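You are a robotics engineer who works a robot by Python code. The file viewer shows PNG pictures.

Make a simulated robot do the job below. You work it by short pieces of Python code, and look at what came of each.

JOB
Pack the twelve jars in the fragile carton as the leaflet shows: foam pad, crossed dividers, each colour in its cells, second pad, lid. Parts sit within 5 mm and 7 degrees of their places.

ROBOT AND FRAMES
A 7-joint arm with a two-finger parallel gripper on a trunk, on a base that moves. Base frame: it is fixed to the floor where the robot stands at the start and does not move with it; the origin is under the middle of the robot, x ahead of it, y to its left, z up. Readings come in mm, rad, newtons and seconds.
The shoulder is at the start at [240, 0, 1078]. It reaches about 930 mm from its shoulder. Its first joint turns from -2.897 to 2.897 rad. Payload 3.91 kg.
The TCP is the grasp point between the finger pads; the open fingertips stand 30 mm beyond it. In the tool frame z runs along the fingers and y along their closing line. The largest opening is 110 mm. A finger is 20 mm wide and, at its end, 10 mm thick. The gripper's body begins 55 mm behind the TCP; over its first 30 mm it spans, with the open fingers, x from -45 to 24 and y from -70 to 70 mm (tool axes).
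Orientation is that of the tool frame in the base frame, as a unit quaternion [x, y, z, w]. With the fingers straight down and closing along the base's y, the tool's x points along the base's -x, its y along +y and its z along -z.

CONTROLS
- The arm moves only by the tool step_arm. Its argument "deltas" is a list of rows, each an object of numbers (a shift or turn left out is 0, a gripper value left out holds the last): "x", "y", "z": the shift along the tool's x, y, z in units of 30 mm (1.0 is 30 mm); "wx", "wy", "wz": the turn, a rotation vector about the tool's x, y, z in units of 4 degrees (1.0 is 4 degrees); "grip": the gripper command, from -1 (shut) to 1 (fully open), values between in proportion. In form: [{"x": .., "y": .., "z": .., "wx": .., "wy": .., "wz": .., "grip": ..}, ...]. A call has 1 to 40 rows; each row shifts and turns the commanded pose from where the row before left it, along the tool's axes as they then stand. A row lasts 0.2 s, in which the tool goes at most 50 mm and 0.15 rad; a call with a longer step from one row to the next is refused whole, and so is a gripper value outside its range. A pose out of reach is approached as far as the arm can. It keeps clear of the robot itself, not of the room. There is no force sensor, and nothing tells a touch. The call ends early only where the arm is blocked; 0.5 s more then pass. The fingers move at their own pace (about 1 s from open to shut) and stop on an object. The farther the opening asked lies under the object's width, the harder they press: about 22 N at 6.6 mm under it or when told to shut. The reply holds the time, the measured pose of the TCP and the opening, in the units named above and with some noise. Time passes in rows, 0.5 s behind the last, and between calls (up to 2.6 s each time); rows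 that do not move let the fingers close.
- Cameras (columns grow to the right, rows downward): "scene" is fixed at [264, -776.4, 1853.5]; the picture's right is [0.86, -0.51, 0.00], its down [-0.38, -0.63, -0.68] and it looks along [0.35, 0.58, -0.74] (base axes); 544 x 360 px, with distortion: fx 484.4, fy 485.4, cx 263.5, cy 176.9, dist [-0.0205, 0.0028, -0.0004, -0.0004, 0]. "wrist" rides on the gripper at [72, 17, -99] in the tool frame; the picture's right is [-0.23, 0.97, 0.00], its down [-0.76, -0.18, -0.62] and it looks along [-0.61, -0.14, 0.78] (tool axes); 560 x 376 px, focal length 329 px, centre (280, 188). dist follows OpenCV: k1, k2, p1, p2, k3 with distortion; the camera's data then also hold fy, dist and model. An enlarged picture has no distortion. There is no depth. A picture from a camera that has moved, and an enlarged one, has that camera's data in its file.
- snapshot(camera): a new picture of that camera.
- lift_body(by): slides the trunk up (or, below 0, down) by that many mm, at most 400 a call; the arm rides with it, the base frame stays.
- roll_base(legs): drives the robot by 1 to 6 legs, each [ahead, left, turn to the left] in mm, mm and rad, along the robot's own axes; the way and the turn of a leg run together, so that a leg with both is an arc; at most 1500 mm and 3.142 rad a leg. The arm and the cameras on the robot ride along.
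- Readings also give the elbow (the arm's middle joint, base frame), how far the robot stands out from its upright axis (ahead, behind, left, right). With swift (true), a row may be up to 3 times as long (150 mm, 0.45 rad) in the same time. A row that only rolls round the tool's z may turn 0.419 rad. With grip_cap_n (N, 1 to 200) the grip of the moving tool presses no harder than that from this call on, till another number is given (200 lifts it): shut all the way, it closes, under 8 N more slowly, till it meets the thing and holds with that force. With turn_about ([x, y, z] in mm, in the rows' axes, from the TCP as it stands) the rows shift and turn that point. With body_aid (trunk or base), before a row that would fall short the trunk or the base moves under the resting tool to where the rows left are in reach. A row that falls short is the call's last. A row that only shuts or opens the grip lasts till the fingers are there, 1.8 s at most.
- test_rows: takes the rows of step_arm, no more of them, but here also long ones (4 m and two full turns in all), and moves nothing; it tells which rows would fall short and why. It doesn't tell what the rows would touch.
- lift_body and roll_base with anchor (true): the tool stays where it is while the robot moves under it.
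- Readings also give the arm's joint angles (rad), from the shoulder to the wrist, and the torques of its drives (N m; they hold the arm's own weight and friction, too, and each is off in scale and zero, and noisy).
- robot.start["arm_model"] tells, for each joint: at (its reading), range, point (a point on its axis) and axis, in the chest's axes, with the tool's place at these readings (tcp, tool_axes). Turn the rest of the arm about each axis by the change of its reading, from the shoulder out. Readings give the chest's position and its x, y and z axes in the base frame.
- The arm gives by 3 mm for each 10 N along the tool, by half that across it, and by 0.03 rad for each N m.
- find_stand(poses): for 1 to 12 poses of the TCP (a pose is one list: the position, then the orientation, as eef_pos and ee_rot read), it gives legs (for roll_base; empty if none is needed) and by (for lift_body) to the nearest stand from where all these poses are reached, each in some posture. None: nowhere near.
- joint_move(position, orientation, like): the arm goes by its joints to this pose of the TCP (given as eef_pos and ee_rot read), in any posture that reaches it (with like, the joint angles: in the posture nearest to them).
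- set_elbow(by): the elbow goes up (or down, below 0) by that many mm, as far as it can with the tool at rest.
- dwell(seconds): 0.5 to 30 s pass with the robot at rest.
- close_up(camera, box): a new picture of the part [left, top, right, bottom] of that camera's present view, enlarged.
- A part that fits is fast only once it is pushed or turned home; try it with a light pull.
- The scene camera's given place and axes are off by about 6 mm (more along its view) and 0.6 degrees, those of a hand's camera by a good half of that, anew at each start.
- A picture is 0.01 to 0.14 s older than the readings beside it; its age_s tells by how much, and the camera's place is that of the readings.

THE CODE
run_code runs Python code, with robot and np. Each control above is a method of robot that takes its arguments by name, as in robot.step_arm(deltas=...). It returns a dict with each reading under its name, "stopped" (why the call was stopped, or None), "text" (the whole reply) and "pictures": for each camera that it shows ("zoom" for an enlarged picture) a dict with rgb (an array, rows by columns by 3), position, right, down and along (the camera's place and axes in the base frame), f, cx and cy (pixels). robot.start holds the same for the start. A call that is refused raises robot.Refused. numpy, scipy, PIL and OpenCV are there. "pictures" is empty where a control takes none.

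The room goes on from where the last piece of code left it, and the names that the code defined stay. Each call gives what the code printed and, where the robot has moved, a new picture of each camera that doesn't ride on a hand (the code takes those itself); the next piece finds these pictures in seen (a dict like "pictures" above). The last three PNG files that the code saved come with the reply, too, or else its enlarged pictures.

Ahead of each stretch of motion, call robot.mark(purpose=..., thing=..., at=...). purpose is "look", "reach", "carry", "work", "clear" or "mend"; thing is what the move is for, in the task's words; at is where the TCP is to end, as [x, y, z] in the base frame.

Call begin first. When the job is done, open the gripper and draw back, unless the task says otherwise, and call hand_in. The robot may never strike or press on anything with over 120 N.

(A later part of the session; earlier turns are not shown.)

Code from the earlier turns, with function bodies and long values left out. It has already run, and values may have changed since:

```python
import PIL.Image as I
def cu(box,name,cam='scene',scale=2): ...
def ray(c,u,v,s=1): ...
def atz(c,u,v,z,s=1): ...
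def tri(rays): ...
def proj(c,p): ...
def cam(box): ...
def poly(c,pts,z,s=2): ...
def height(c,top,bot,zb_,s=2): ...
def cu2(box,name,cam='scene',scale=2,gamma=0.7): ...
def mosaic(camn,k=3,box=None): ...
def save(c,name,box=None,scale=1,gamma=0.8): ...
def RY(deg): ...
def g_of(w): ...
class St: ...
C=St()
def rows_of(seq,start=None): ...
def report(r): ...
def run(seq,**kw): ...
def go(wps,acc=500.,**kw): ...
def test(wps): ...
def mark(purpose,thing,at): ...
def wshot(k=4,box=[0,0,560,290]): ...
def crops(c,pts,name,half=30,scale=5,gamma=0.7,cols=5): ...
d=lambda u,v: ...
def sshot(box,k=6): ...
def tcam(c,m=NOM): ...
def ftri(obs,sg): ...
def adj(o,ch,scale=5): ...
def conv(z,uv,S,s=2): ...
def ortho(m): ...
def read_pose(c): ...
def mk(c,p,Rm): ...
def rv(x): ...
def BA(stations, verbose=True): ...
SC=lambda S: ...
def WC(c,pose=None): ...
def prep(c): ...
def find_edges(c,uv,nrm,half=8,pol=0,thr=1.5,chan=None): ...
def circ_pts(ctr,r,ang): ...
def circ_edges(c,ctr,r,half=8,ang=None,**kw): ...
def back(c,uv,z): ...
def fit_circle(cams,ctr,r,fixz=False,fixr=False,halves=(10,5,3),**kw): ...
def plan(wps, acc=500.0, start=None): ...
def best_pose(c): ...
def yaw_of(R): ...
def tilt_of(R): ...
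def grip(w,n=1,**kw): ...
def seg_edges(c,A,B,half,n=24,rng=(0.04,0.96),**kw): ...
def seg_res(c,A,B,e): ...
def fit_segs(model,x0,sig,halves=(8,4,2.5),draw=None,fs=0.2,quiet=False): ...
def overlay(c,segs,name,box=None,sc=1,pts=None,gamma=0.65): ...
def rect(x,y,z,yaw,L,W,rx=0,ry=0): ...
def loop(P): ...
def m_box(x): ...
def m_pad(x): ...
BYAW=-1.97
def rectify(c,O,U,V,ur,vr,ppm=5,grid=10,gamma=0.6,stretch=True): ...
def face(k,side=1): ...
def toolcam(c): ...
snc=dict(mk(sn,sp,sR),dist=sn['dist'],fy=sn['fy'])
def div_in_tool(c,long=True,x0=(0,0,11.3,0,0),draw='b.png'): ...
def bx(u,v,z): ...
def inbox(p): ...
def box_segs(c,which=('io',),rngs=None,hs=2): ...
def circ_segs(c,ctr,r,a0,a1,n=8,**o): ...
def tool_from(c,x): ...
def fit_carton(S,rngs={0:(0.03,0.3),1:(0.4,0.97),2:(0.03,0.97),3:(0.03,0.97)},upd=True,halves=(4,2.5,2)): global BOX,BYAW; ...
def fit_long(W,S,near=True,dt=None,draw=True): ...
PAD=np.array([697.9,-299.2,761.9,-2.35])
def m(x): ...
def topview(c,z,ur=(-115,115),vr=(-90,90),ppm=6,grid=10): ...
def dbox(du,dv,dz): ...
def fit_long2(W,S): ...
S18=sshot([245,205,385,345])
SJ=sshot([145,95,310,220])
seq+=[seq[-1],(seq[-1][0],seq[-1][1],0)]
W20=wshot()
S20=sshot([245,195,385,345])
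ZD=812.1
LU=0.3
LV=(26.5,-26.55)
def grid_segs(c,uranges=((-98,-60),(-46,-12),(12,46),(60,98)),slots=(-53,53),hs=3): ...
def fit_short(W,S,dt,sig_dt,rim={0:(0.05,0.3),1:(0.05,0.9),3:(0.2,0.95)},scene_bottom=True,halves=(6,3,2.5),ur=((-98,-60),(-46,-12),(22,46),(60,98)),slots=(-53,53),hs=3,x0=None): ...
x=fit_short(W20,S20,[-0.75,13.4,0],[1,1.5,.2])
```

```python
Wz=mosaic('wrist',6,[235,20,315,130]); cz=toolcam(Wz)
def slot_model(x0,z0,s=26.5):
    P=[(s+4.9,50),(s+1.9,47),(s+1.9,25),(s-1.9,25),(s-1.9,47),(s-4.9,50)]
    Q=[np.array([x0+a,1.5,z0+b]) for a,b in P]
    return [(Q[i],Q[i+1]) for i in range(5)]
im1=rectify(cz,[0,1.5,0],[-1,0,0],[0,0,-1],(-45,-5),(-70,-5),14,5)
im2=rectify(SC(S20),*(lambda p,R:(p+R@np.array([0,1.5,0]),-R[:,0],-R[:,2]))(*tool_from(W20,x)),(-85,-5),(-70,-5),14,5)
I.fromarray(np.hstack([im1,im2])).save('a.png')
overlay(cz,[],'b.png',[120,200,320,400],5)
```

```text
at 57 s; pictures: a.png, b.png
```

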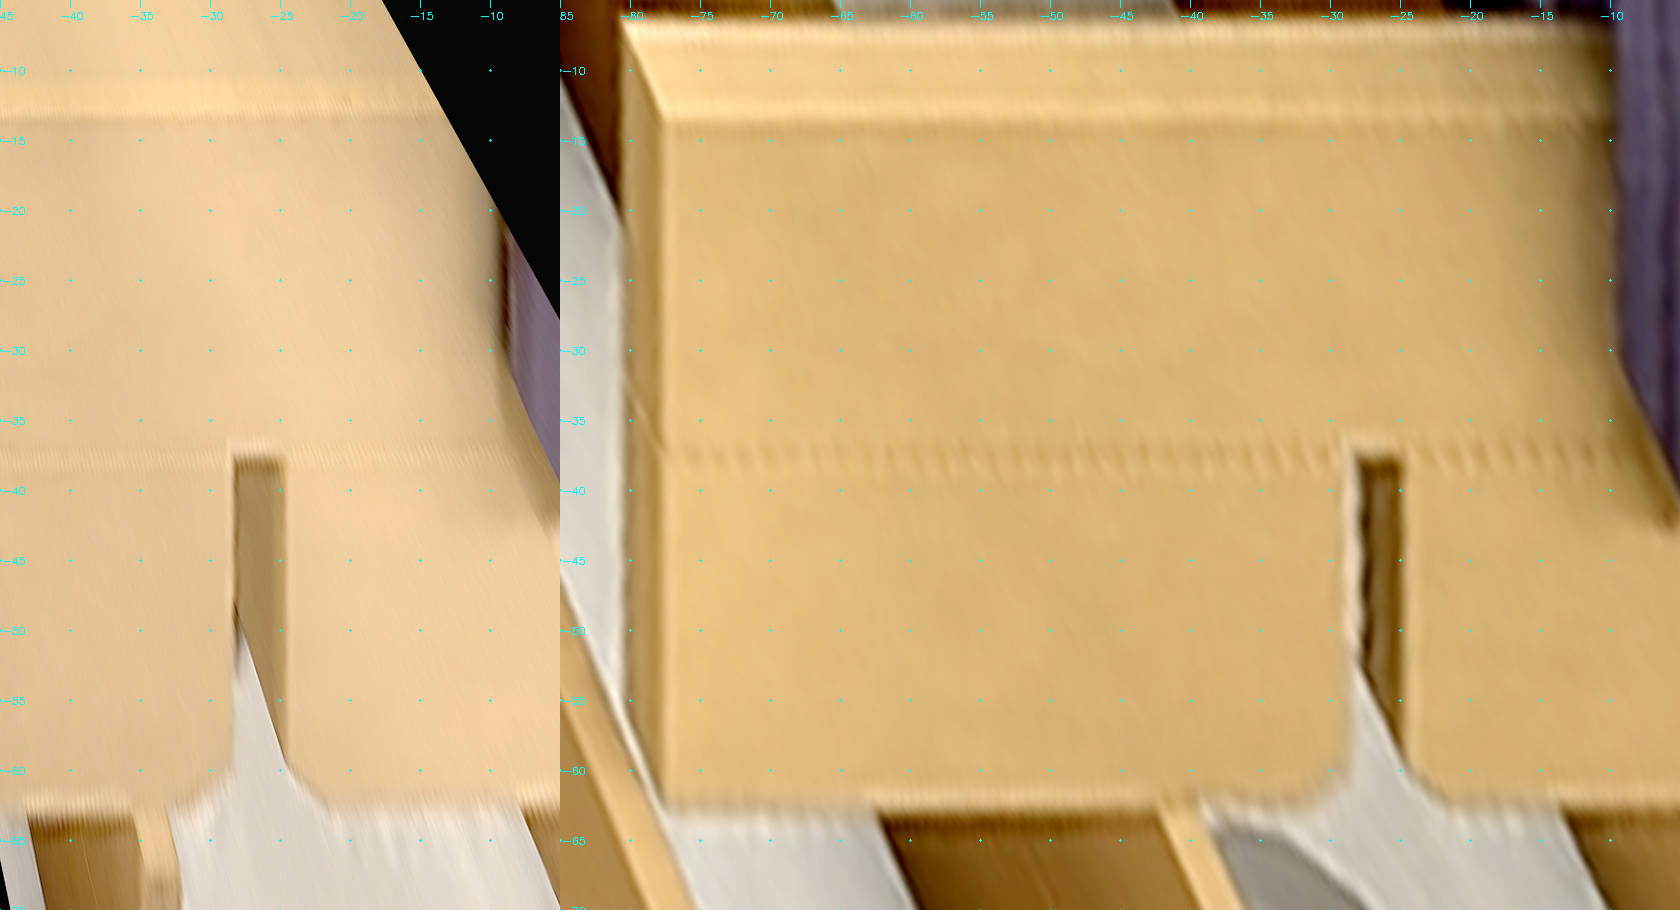

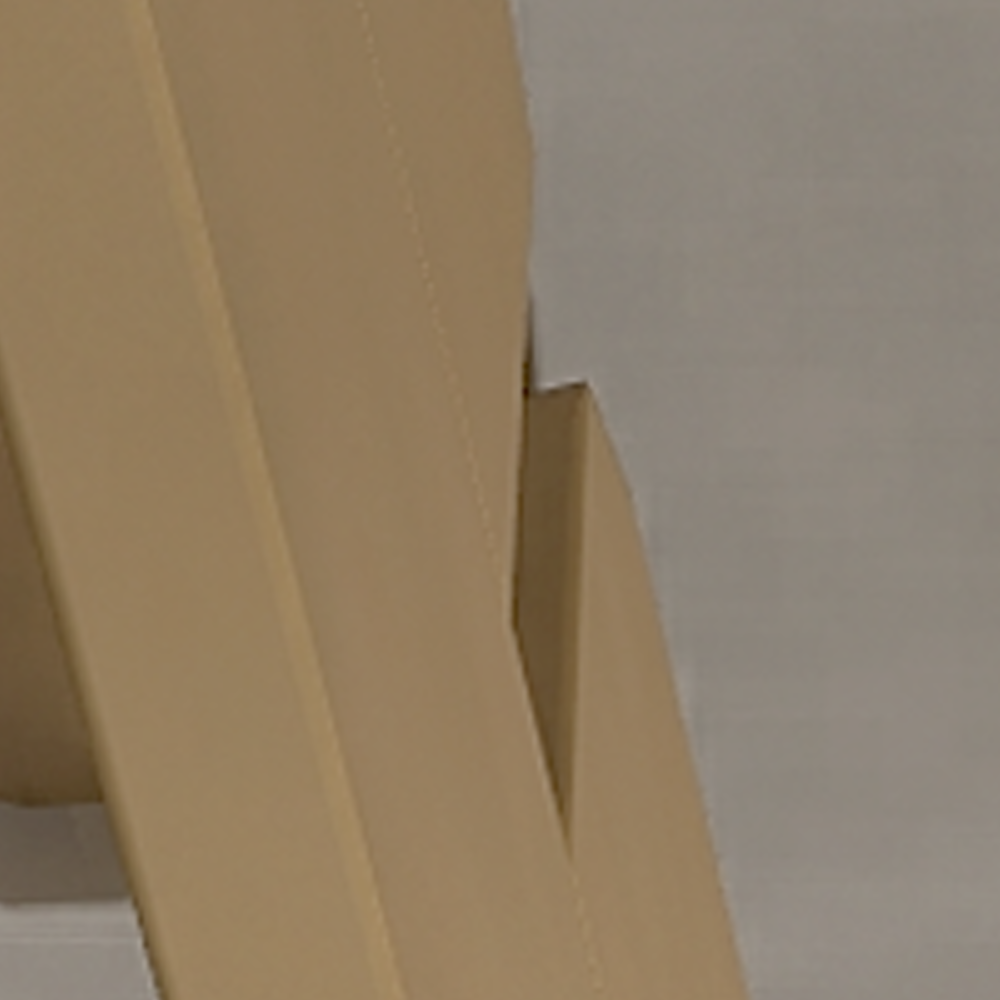

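```python
DS=np.array([0.0,12.85,-0.1])
r=go([dict(p=C.p+dbox(-0.2,1.75,-1.0),R=rv([0.1,0.2,0])@C.R,v=8)])
W21=wshot(); S21=sshot([245,195,385,345]); x=fit_short(W21,S21,DS,[.1,.1,.05])
```

```text
t 57.5 pos [ 700.2 -299.3  908.6] err [ 0.4 -2.1 -0.4] roterr [ 0.06 -0.04  0.04] w 2.1 stopped None
   q [-0.213, 1.847, 1.752, 1.611, 1.295, 1.389, 0.258] tau [-0.43, 16.84, -8.3, -2.22, 0.08, 0.2, 0.01] elbow [586.3, 42.1, 1173.0] chest [139.6, -0.4, 1080.4]
[-0.29  0.6   1.   -0.09  0.    0.   -0.   12.85 -0.11]
tool [  0.73  -0.28 909.79] yaw 90.01182965217446 tilt [0.1  0.18] top [  0.69  -0.26 896.93] bottom [  0.53  -0.08 846.93] 
slots [  0.53 -26.58 846.84] [  0.52  26.42 847.03]
at 57 s; pictures: scene, a.png, b.png
```

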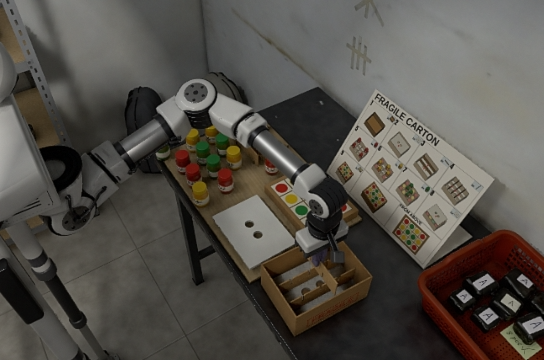

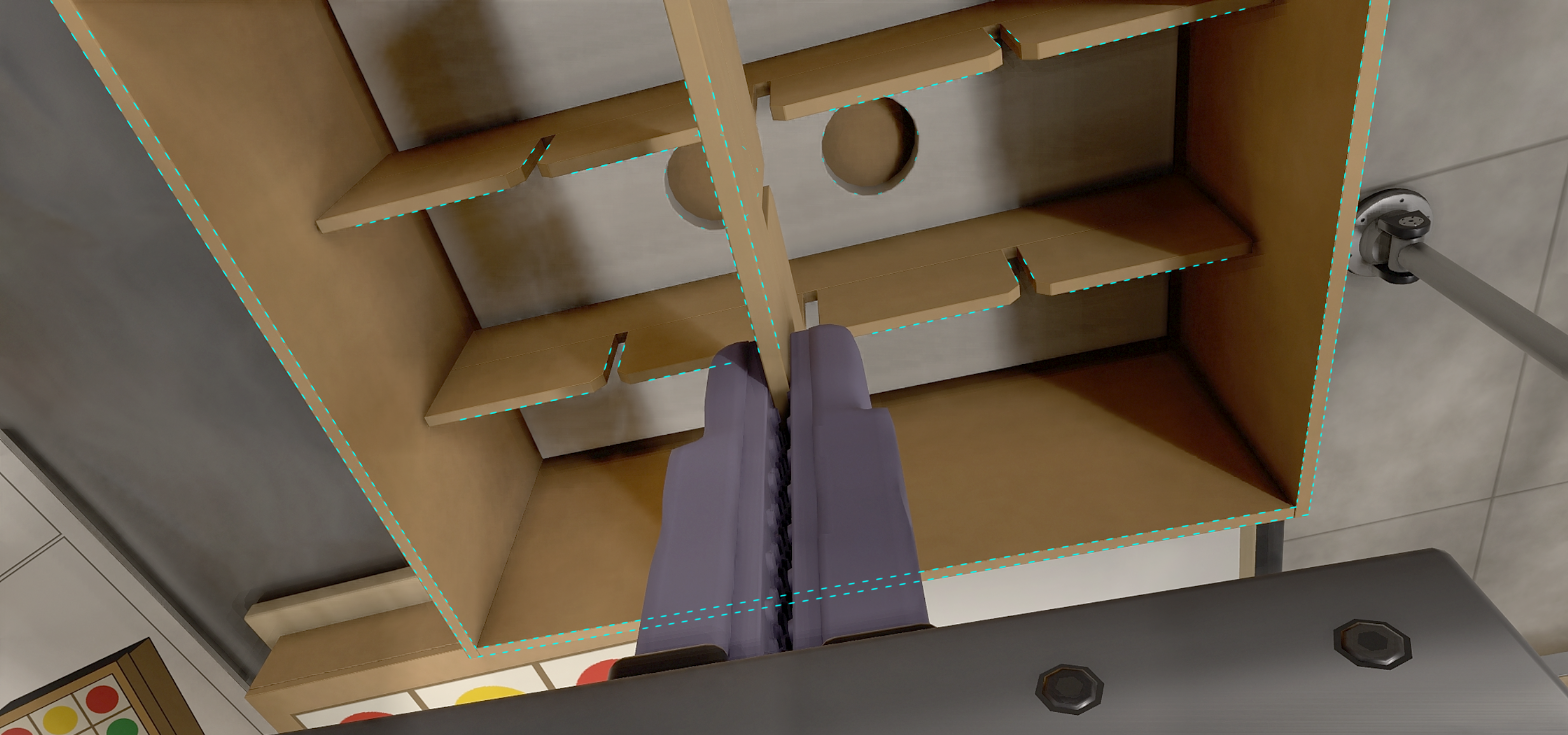

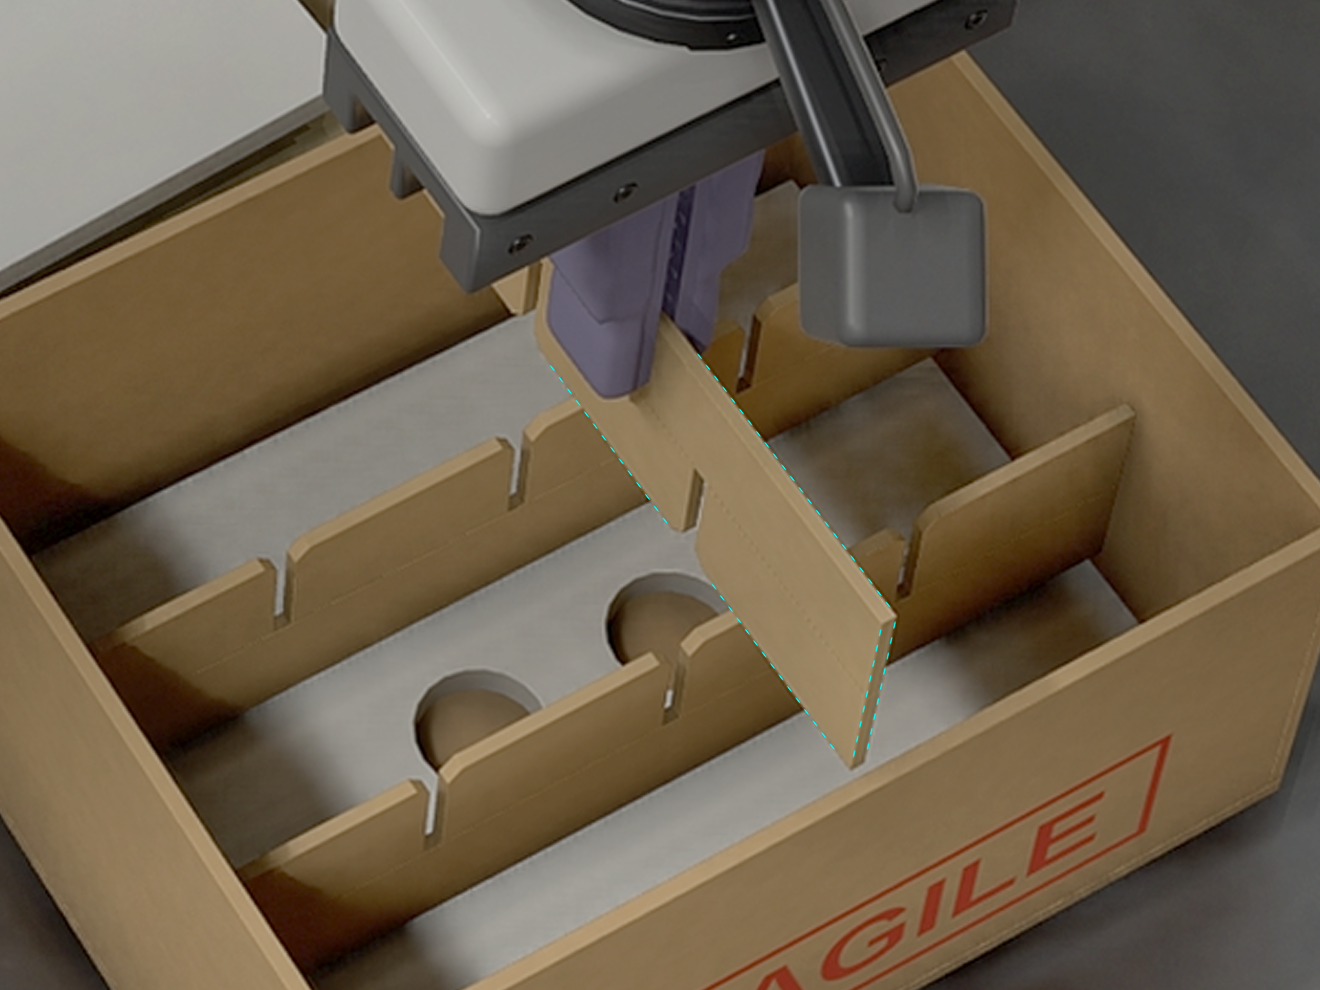

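```python
r=go([dict(p=C.p+dbox(-0.2,0,-7),v=12),dict(p=C.p+dbox(-0.2,0,-32),v=30)],acc=120)
W22=wshot(); S22=sshot([245,195,385,345]); fit_carton(S22); x=fit_short(W22,S22,DS,[.1,.1,.05],rim={0:(0.05,0.3),1:(0.15,0.7),3:(0.3,0.9)},scene_bottom=False)
```

```text
t 59.5 pos [ 698.2 -296.4  878.6] err [-1.4  0.8  1.6] roterr [ 0.06 -0.04  0.04] w 2.1 stopped None
   q [-0.209, 1.806, 1.792, 1.62, 1.339, 1.347, 0.248] tau [-0.66, 16.91, -8.38, -1.77, 0.03, 0.18, -0.03] elbow [590.2, 40.0, 1155.4] chest [139.5, -0.4, 1080.4]
carton [ 698.67 -298.15   -1.97]
[ 0.76 -0.89  0.25 -0.18  0.07  0.1  -0.02 12.85 -0.1 ]
tool [  0.79   0.9  878.41] yaw 90.05801321846731 tilt [-0.02  0.27] top [  0.73   0.91 865.56] bottom [  0.49   0.97 815.56] 
slots [  0.52 -25.53 815.53] [  0.46  27.47 815.6 ]
at 60 s; pictures: scene, a.png, b.png
```

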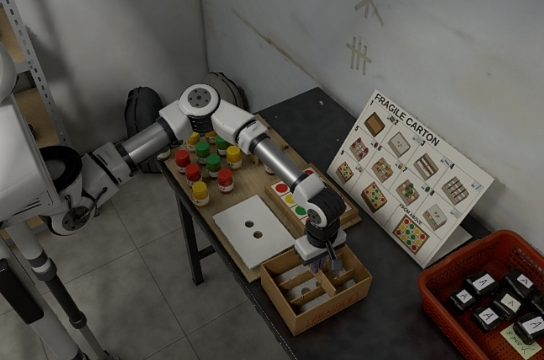

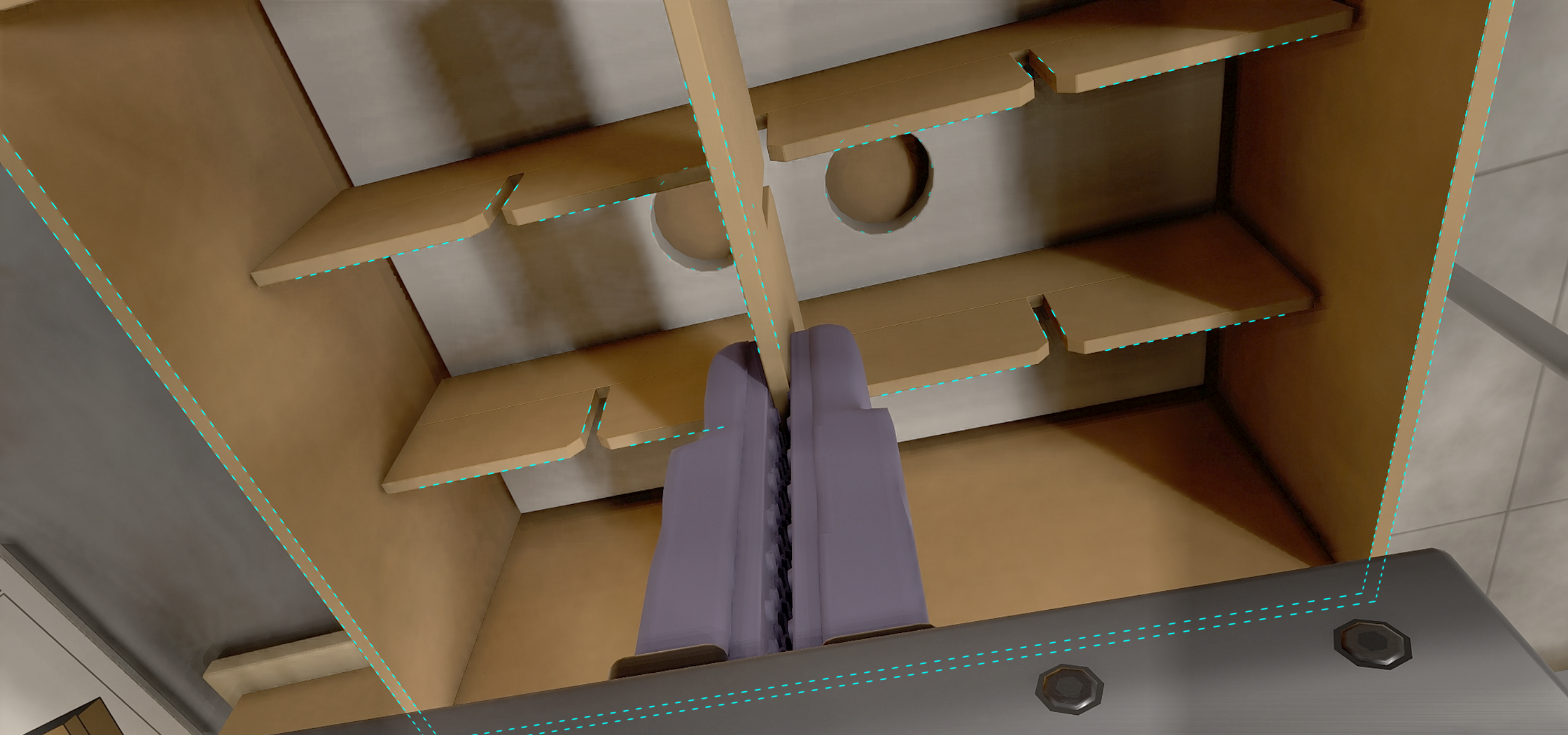

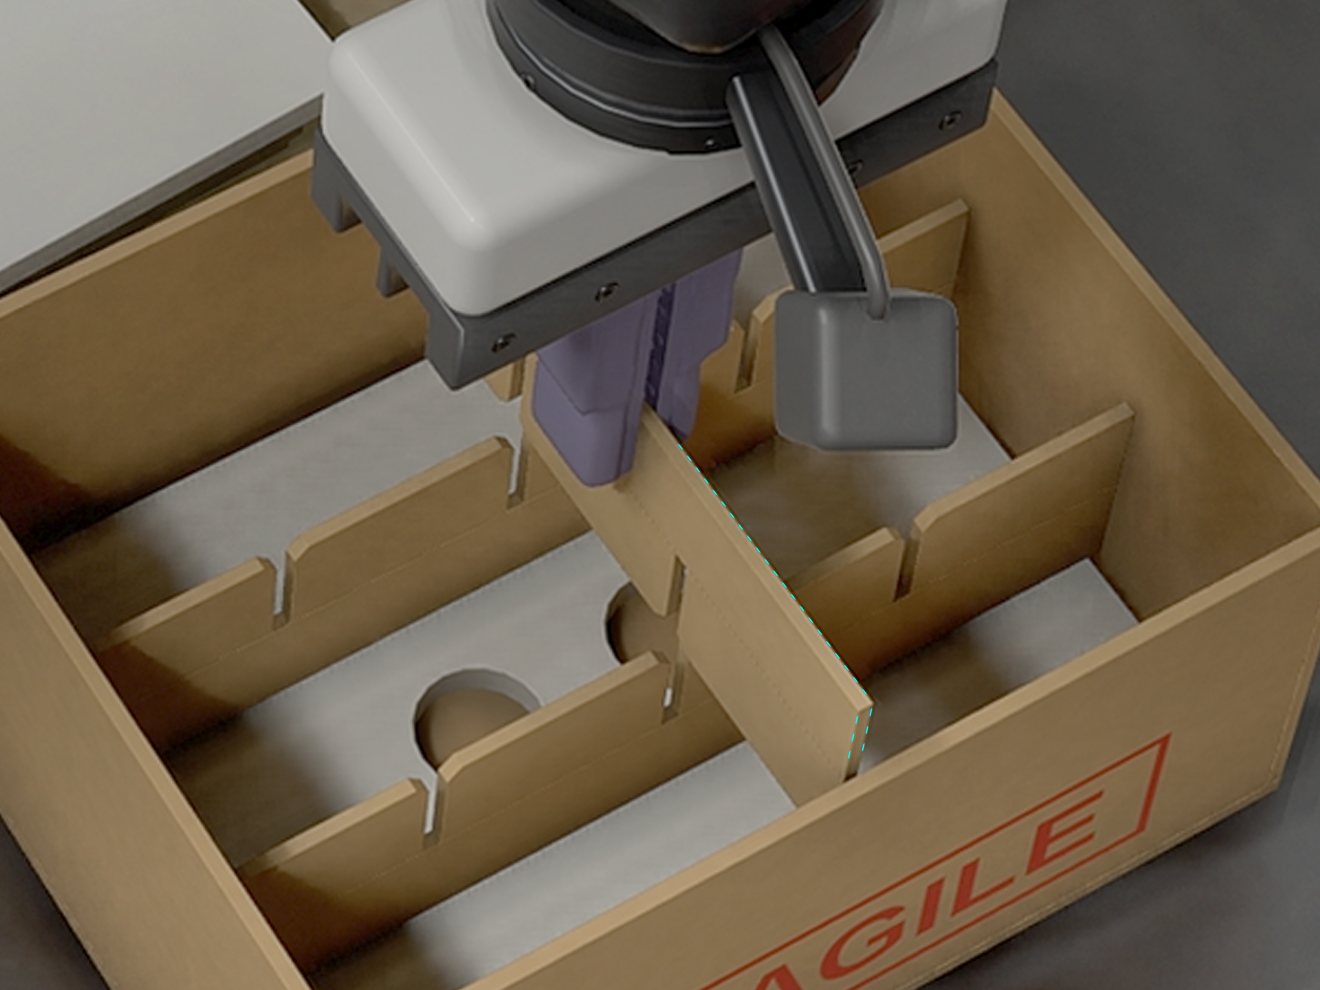

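```python
PAD[1]+=0.25
r=go([dict(p=C.p+dbox(-0.2,-0.9,-3),v=8),dict(p=C.p+dbox(-0.2,-0.95,-24),v=20)],acc=100)
W23=wshot(); S23=sshot([245,195,385,345]); fit_carton(S23); x=fit_short(W23,S23,DS,[.1,.1,.05],rim={1:(0.2,0.5),3:(0.4,0.8)},scene_bottom=False,ur=((-98,-60),(-46,-22),(22,46),(60,98)))
```

```text
t 61.6 pos [ 698.6 -297.6  854.5] err [-0.8  0.5  1.5] roterr [ 0.06 -0.04  0.04] w 2.1 stopped None
   q [-0.201, 1.775, 1.824, 1.618, 1.368, 1.318, 0.239] tau [-0.45, 17.23, -8.33, -1.87, 0.0, 0.25, 0.0] elbow [592.3, 36.9, 1146.7] chest [139.6, -0.4, 1080.4]
carton [ 698.67 -298.2    -1.97]
[-0.16 -0.1   0.33 -0.06  0.01 -0.   -0.01 12.86 -0.1 ]
tool [ -0.07   0.   854.93] yaw 90.00992140188436 tilt [0.07 0.2 ] top [ -0.11   0.03 842.06] bottom [ -0.28   0.17 792.06] 
slots [ -0.28 -26.33 791.99] [ -0.29  26.67 792.14]
at 62 s; pictures: scene, a.png, b.png
```

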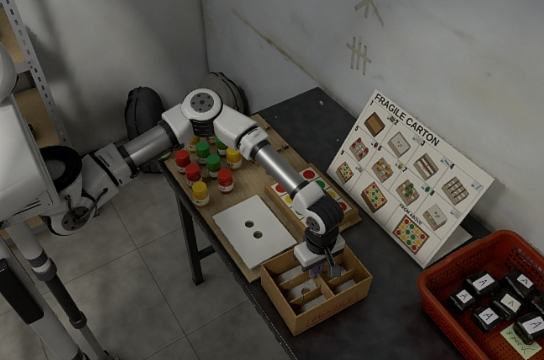

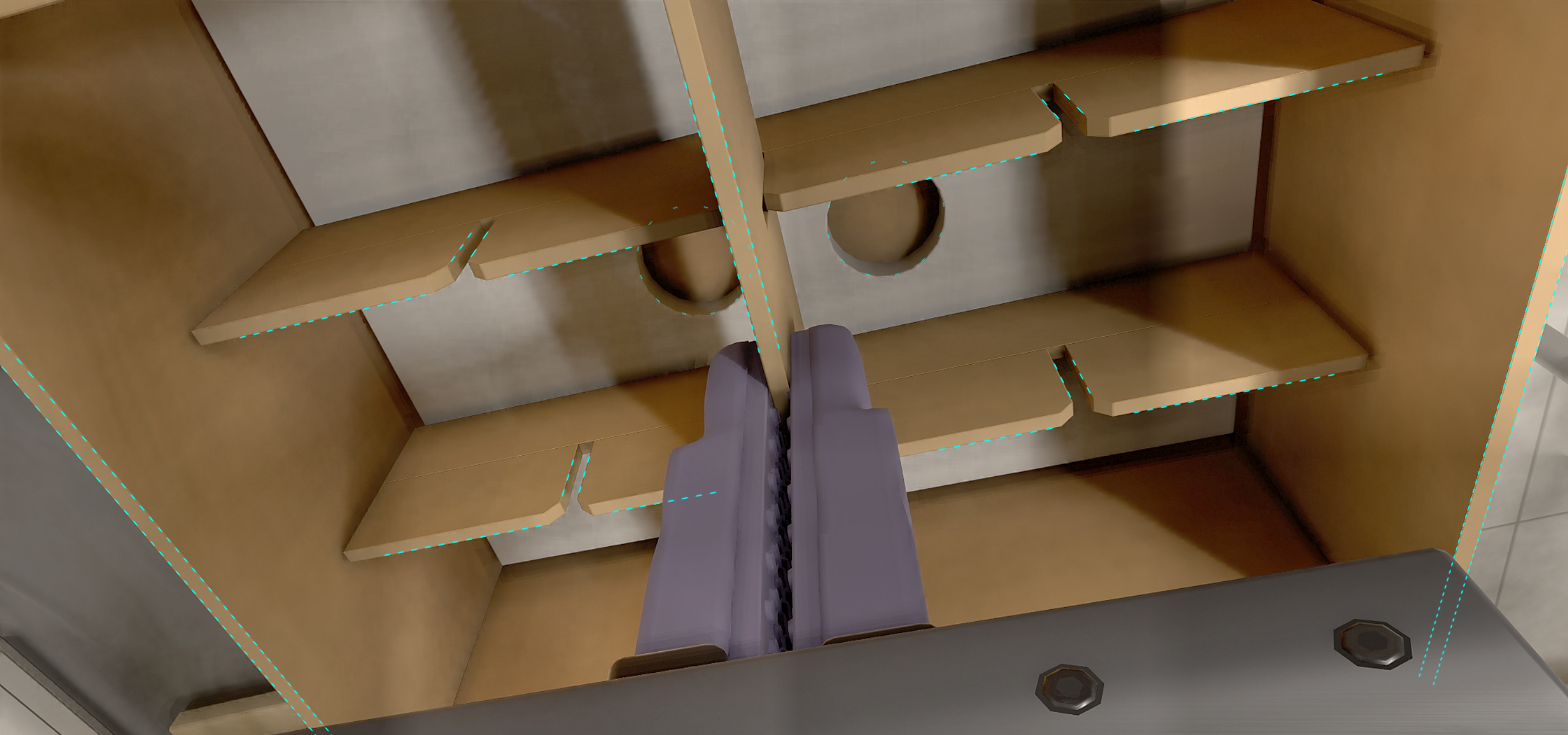

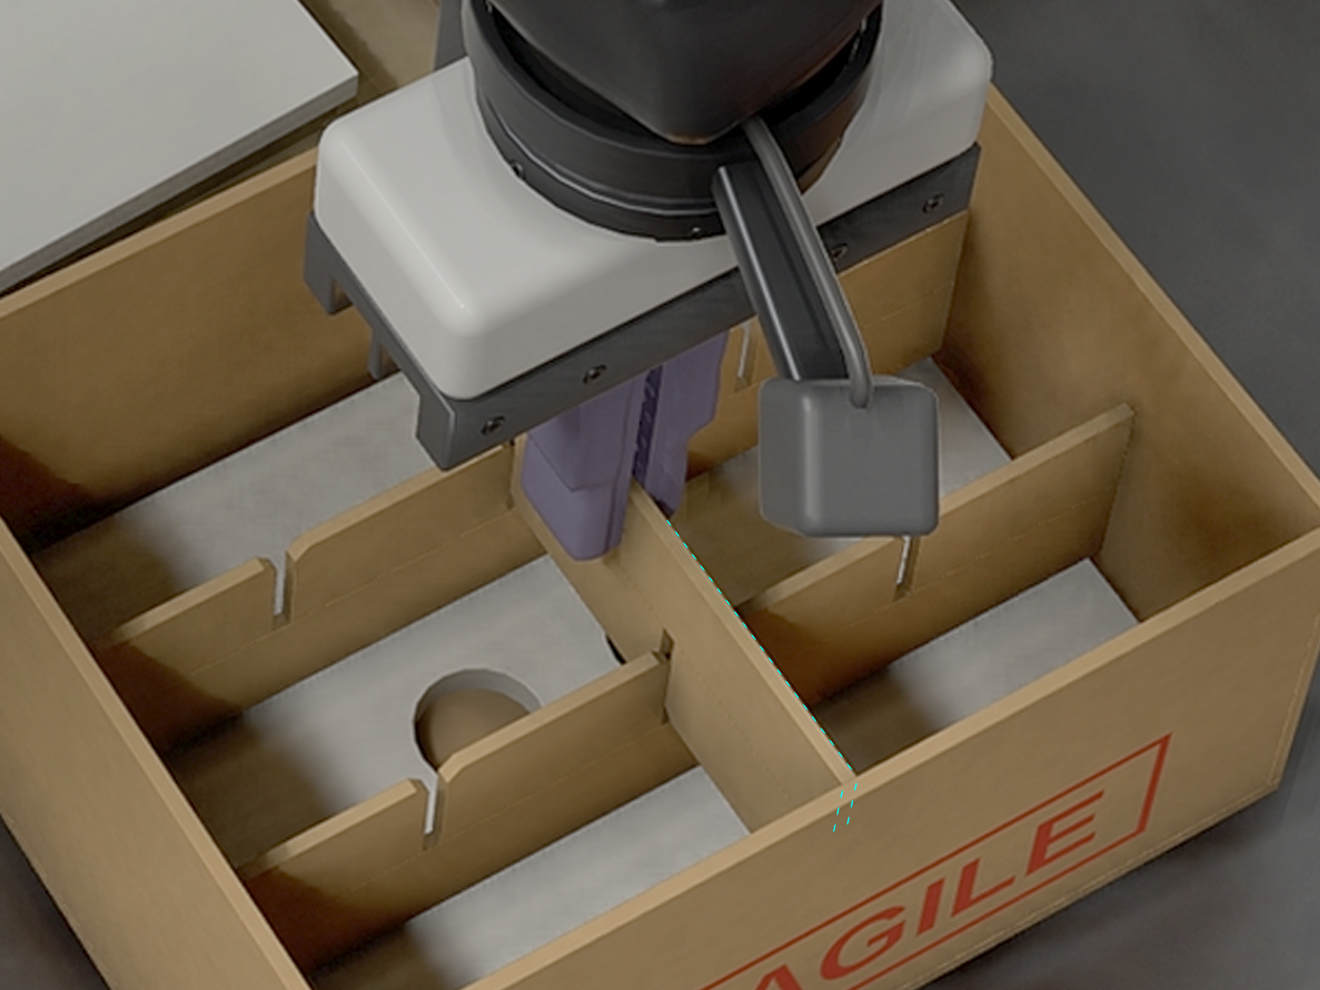

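```python
r=go([dict(p=C.p+dbox(0.35,-0.1,-3),v=10),dict(p=C.p+dbox(0.35,-0.1,-31.3),v=18)],acc=100)
W24=wshot(); S24=sshot([245,195,385,345]); fit_carton(S24); x=fit_short(W24,S24,DS,[.1,.5,.05],rim={1:(0.3,0.4)},scene_bottom=False,ur=((-90,-60),(-46,-22),(22,46),(60,90)))
```

```text
t 64.1 pos [ 697.8 -298.2  824.6] err [-1.9  0.   2.9] roterr [-0.1  -0.04  0.04] w 2.1 stopped None
   q [-0.19, 1.733, 1.862, 1.611, 1.41, 1.278, 0.23] tau [-0.09, 16.07, -7.53, -1.64, -0.06, 0.32, 0.05] elbow [598.2, 33.9, 1125.6] chest [139.4, -0.4, 1080.5]
carton [ 698.66 -298.23   -1.97]
[ 0.4  -0.06  0.57  0.02  0.04  0.02 -0.   13.17 -0.1 ]
tool [  0.18   0.07 824.3 ] yaw 90.02791724434638 tilt [0.02 0.2 ] top [  0.14   0.08 811.12] bottom [ -0.04   0.18 761.12] 
slots [ -0.02 -26.32 761.07] [ -0.05  26.68 761.18]
at 64 s; pictures: scene, a.png, b.png
```

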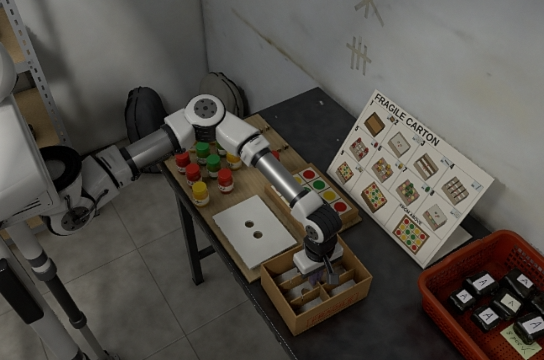

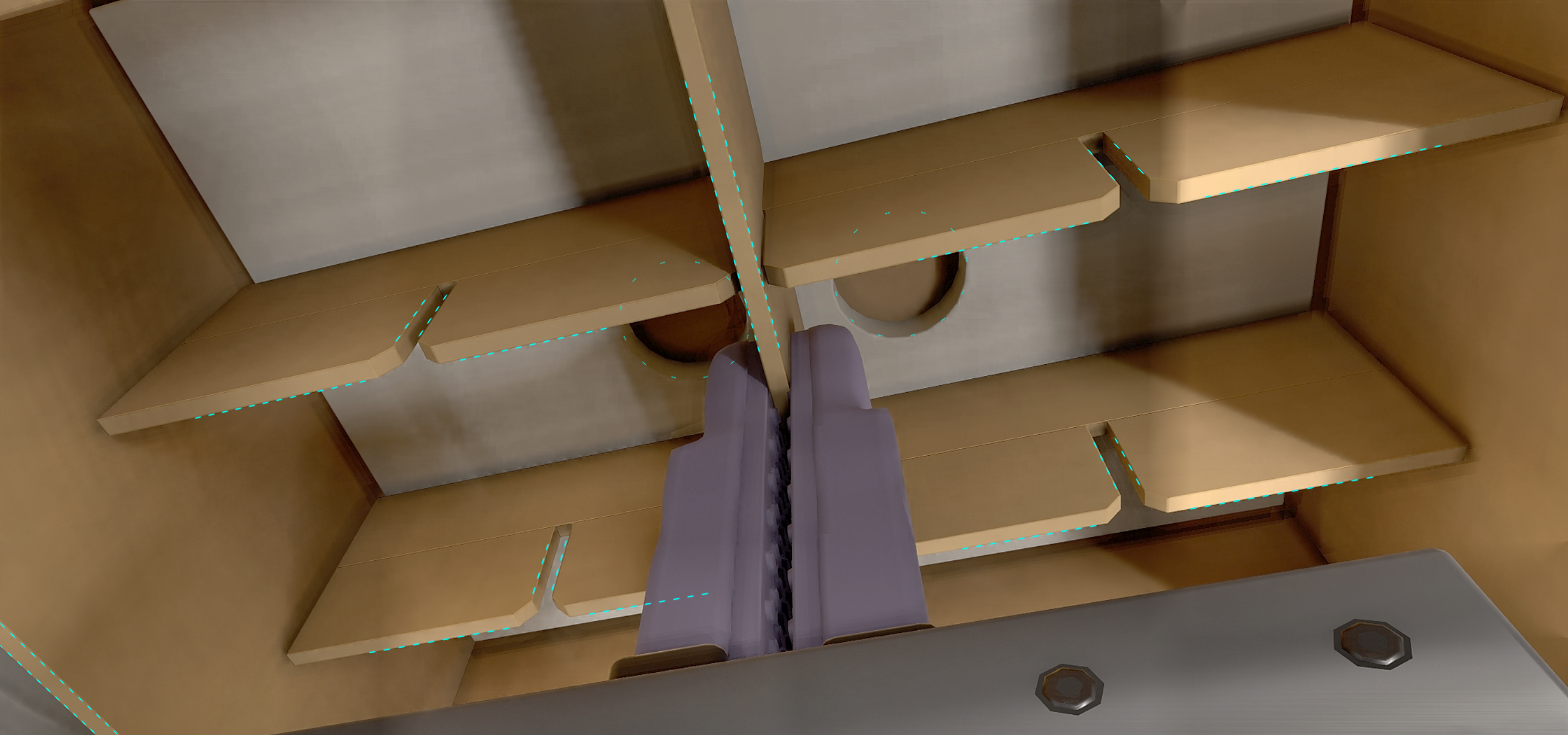

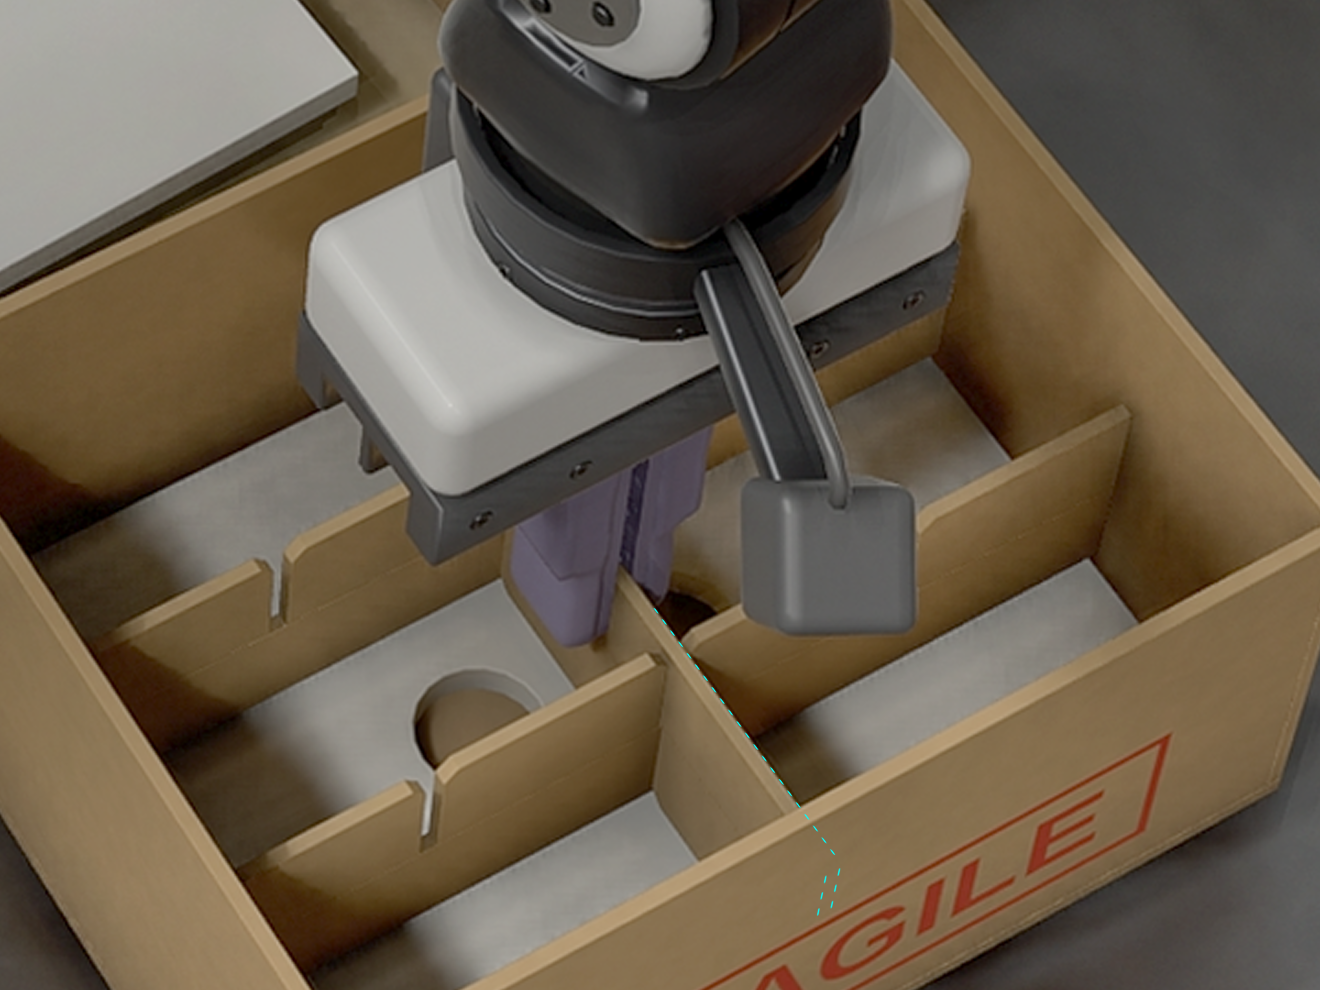

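```python
mark('clear','short divider',C.p+[0,0,90])
r=grip(18)
mark('reach','short divider',[828.5,226,819])
r=go([dict(p=C.p+[0,0,28],v=80),dict(p=np.r_[C.p[:2],915],v=200,r=24),dict(p=[828.2,226.0,905],R=RY(91.4),v=230,r=30),dict(p=[828.2,226.0,819],v=90)])
W25=wshot(); save(W25,'a.png',None,0.7)
I.fromarray(rectify(toolcam(W25),[0,0,11.4],[-1,0,0],[0,-1,0],(-70,20),(-35,25),12)).save('b.png')
S25=sshot([245,205,385,345]); save(S25,'c.png',None,1.4,0.7); fit_carton(S25)
```

```text
t 64.9 pos [ 697.4 -298.7  823.8] err [-2.3 -0.5  2.1] roterr [-0.09  0.12  0.04] w 17.9 stopped None
   q [-0.188, 1.733, 1.864, 1.611, 1.412, 1.276, 0.23] tau [-0.67, 17.1, -8.42, -1.63, -0.01, 0.25, 0.0] elbow [598.2, 33.9, 1125.6] chest [139.5, -0.4, 1080.4]
t 69.7 pos [826.9 225.  820.3] err [-1.3 -1.   1.3] roterr [-0.   -0.   -0.19] w 17.9 stopped None
   q [-0.955, 1.644, 1.829, 1.216, 1.408, 1.354, 1.312] tau [-0.4, 19.73, -7.5, -1.44, 0.06, 0.17, -0.04] elbow [478.9, 276.9, 1095.1] chest [139.5, -0.4, 1080.4]
carton [ 698.66 -298.23   -1.98]
at 70 s; pictures: scene, a.png, b.png, c.png
```

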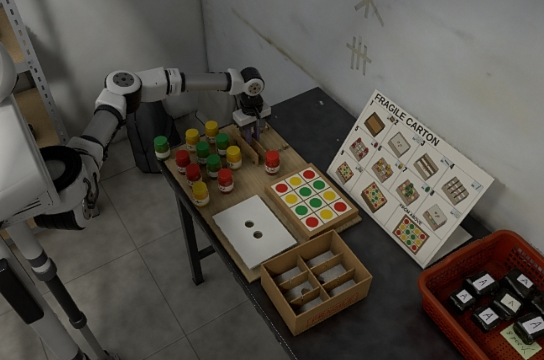

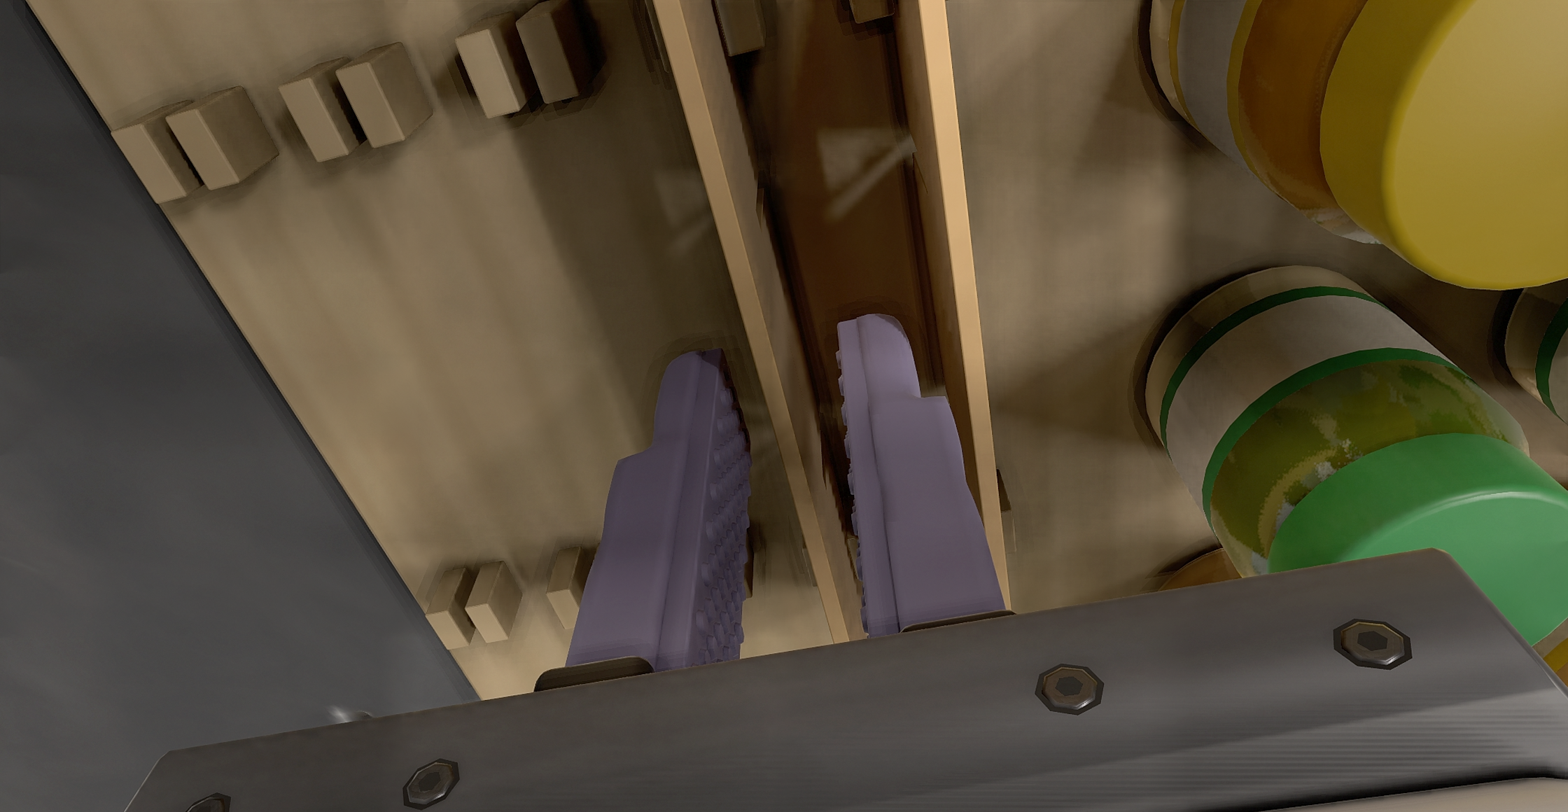

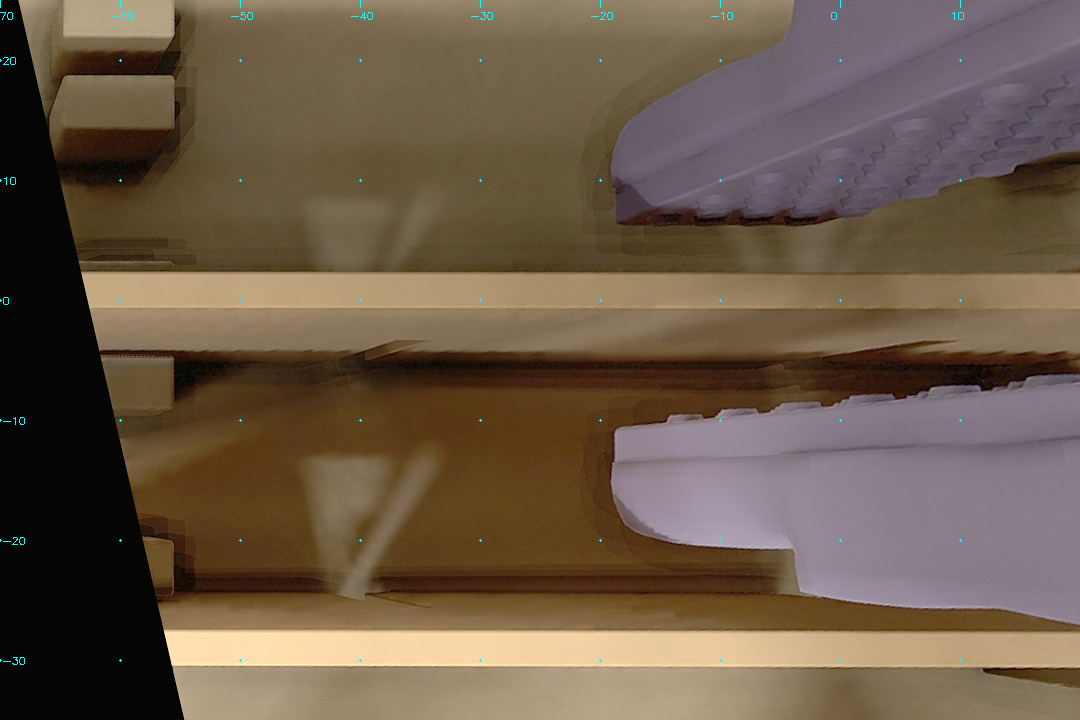

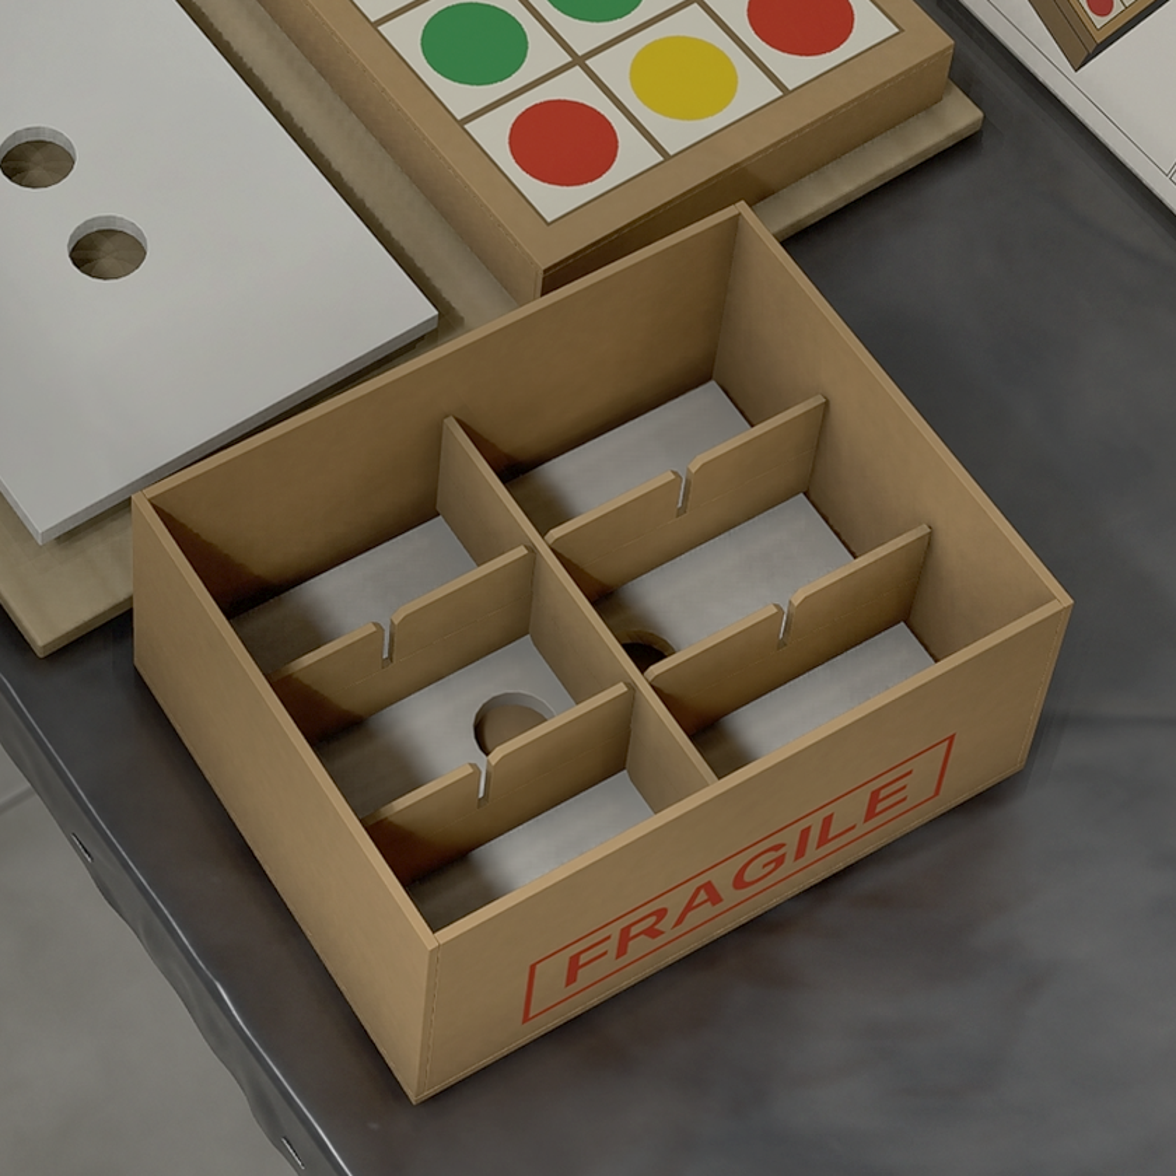

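```python
def fit_grid(S):
    cs=SC(S)
    def m(x):
        out=[]
        for v in x[1:3]:
            for a,b in ((-75,-60),(-46,-12),(12,46),(60,98)): out+=[(cs,bx(a,v+1.5,ZD),bx(b,v+1.5,ZD),dict(n=8,thr=0.5)),(cs,bx(a,v-1.5,ZD),bx(b,v-1.5,ZD),dict(n=8,thr=0.5))]
            for s in (-53,53):
                for e in (-1.9,1.9): out.append((cs,bx(x[0]+s+e,v-1.5,ZD-5),bx(x[0]+s+e,v-1.5,ZD-22),dict(n=6,thr=0.5)))
        return out
    return fit_segs(m,[LU,*LV],[1,1,1],halves=(2.5,2),quiet=True)
g0=fit_grid(S18); g1=fit_grid(S25); print(g0,g1)
LU=0.3+g1[0]-g0[0]; print(LU)
seq=plan([dict(p=C.p+[0.8,0,0],v=10)]); seq+=[seq[-1],(seq[-1][0],seq[-1][1],0)]
r=run(seq)
mark('carry','short divider',bx(53,0,823))
r=go([dict(p=C.p+[0,0,25],v=60),dict(p=np.r_[C.p[:2],935],v=200,r=35),dict(p=bx(53.6,0.6,935),R=RY(BYAW+90),v=220,r=16),dict(p=bx(53.6,0.6,909),v=50)])
W26=wshot(); S26=sshot([245,195,385,345]); fit_carton(S26,rngs={0:(0.03,0.5),2:(0.03,0.97),3:(0.03,0.97)})
x=fit_short(W26,S26,[0,12.2,0],[1,1.5,.2],rim={0:(0.1,0.55),1:(0.05,0.9),3:(0.2,0.95)},ur=((-98,-60),(-46,-12),(12,40),(70,98)),slots=(-53,))
```

```text
[  0.32  26.27 -26.77] [ -0.42  26.43 -26.59]
-0.4377698158097113
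t 70.9 pos [828.4 224.4 820.7] err [-0.6 -1.6  1.7] roterr [-0.   -0.   -0.19] w 1.9 stopped None
   q [-0.949, 1.642, 1.829, 1.21, 1.408, 1.354, 1.316] tau [-0.58, 20.11, -7.6, -1.55, 0.0, 0.15, -0.03] elbow [476.4, 271.9, 1098.0] chest [139.5, -0.4, 1080.4]
t 75.6 pos [ 749.8 -300.9  910.2] err [-2.4 -1.4  1.2] roterr [ 0.   -0.   -0.29] w 1.9 stopped None
   q [-0.161, 1.801, 1.752, 1.412, 1.312, 1.433, 0.398] tau [-0.97, 18.47, -8.19, -2.09, 0.02, 0.24, 0.06] elbow [592.4, 20.2, 1159.7] chest [139.5, -0.4, 1080.4]
carton [ 698.67 -298.22   -1.97]
[ 0.08  0.04  1.25 -0.06 -0.08  0.    0.05 11.93 -0.12]
tool [ 52.16  -1.11 910.38] yaw 89.70671584874621 tilt [ 0.   -0.04] top [ 52.17  -1.15 898.46] bottom [ 52.21  -1.04 848.46] 
slots [ 52.07 -27.54 848.4 ] [ 52.34  25.46 848.52]
at 76 s; pictures: scene, a.png, b.png
```

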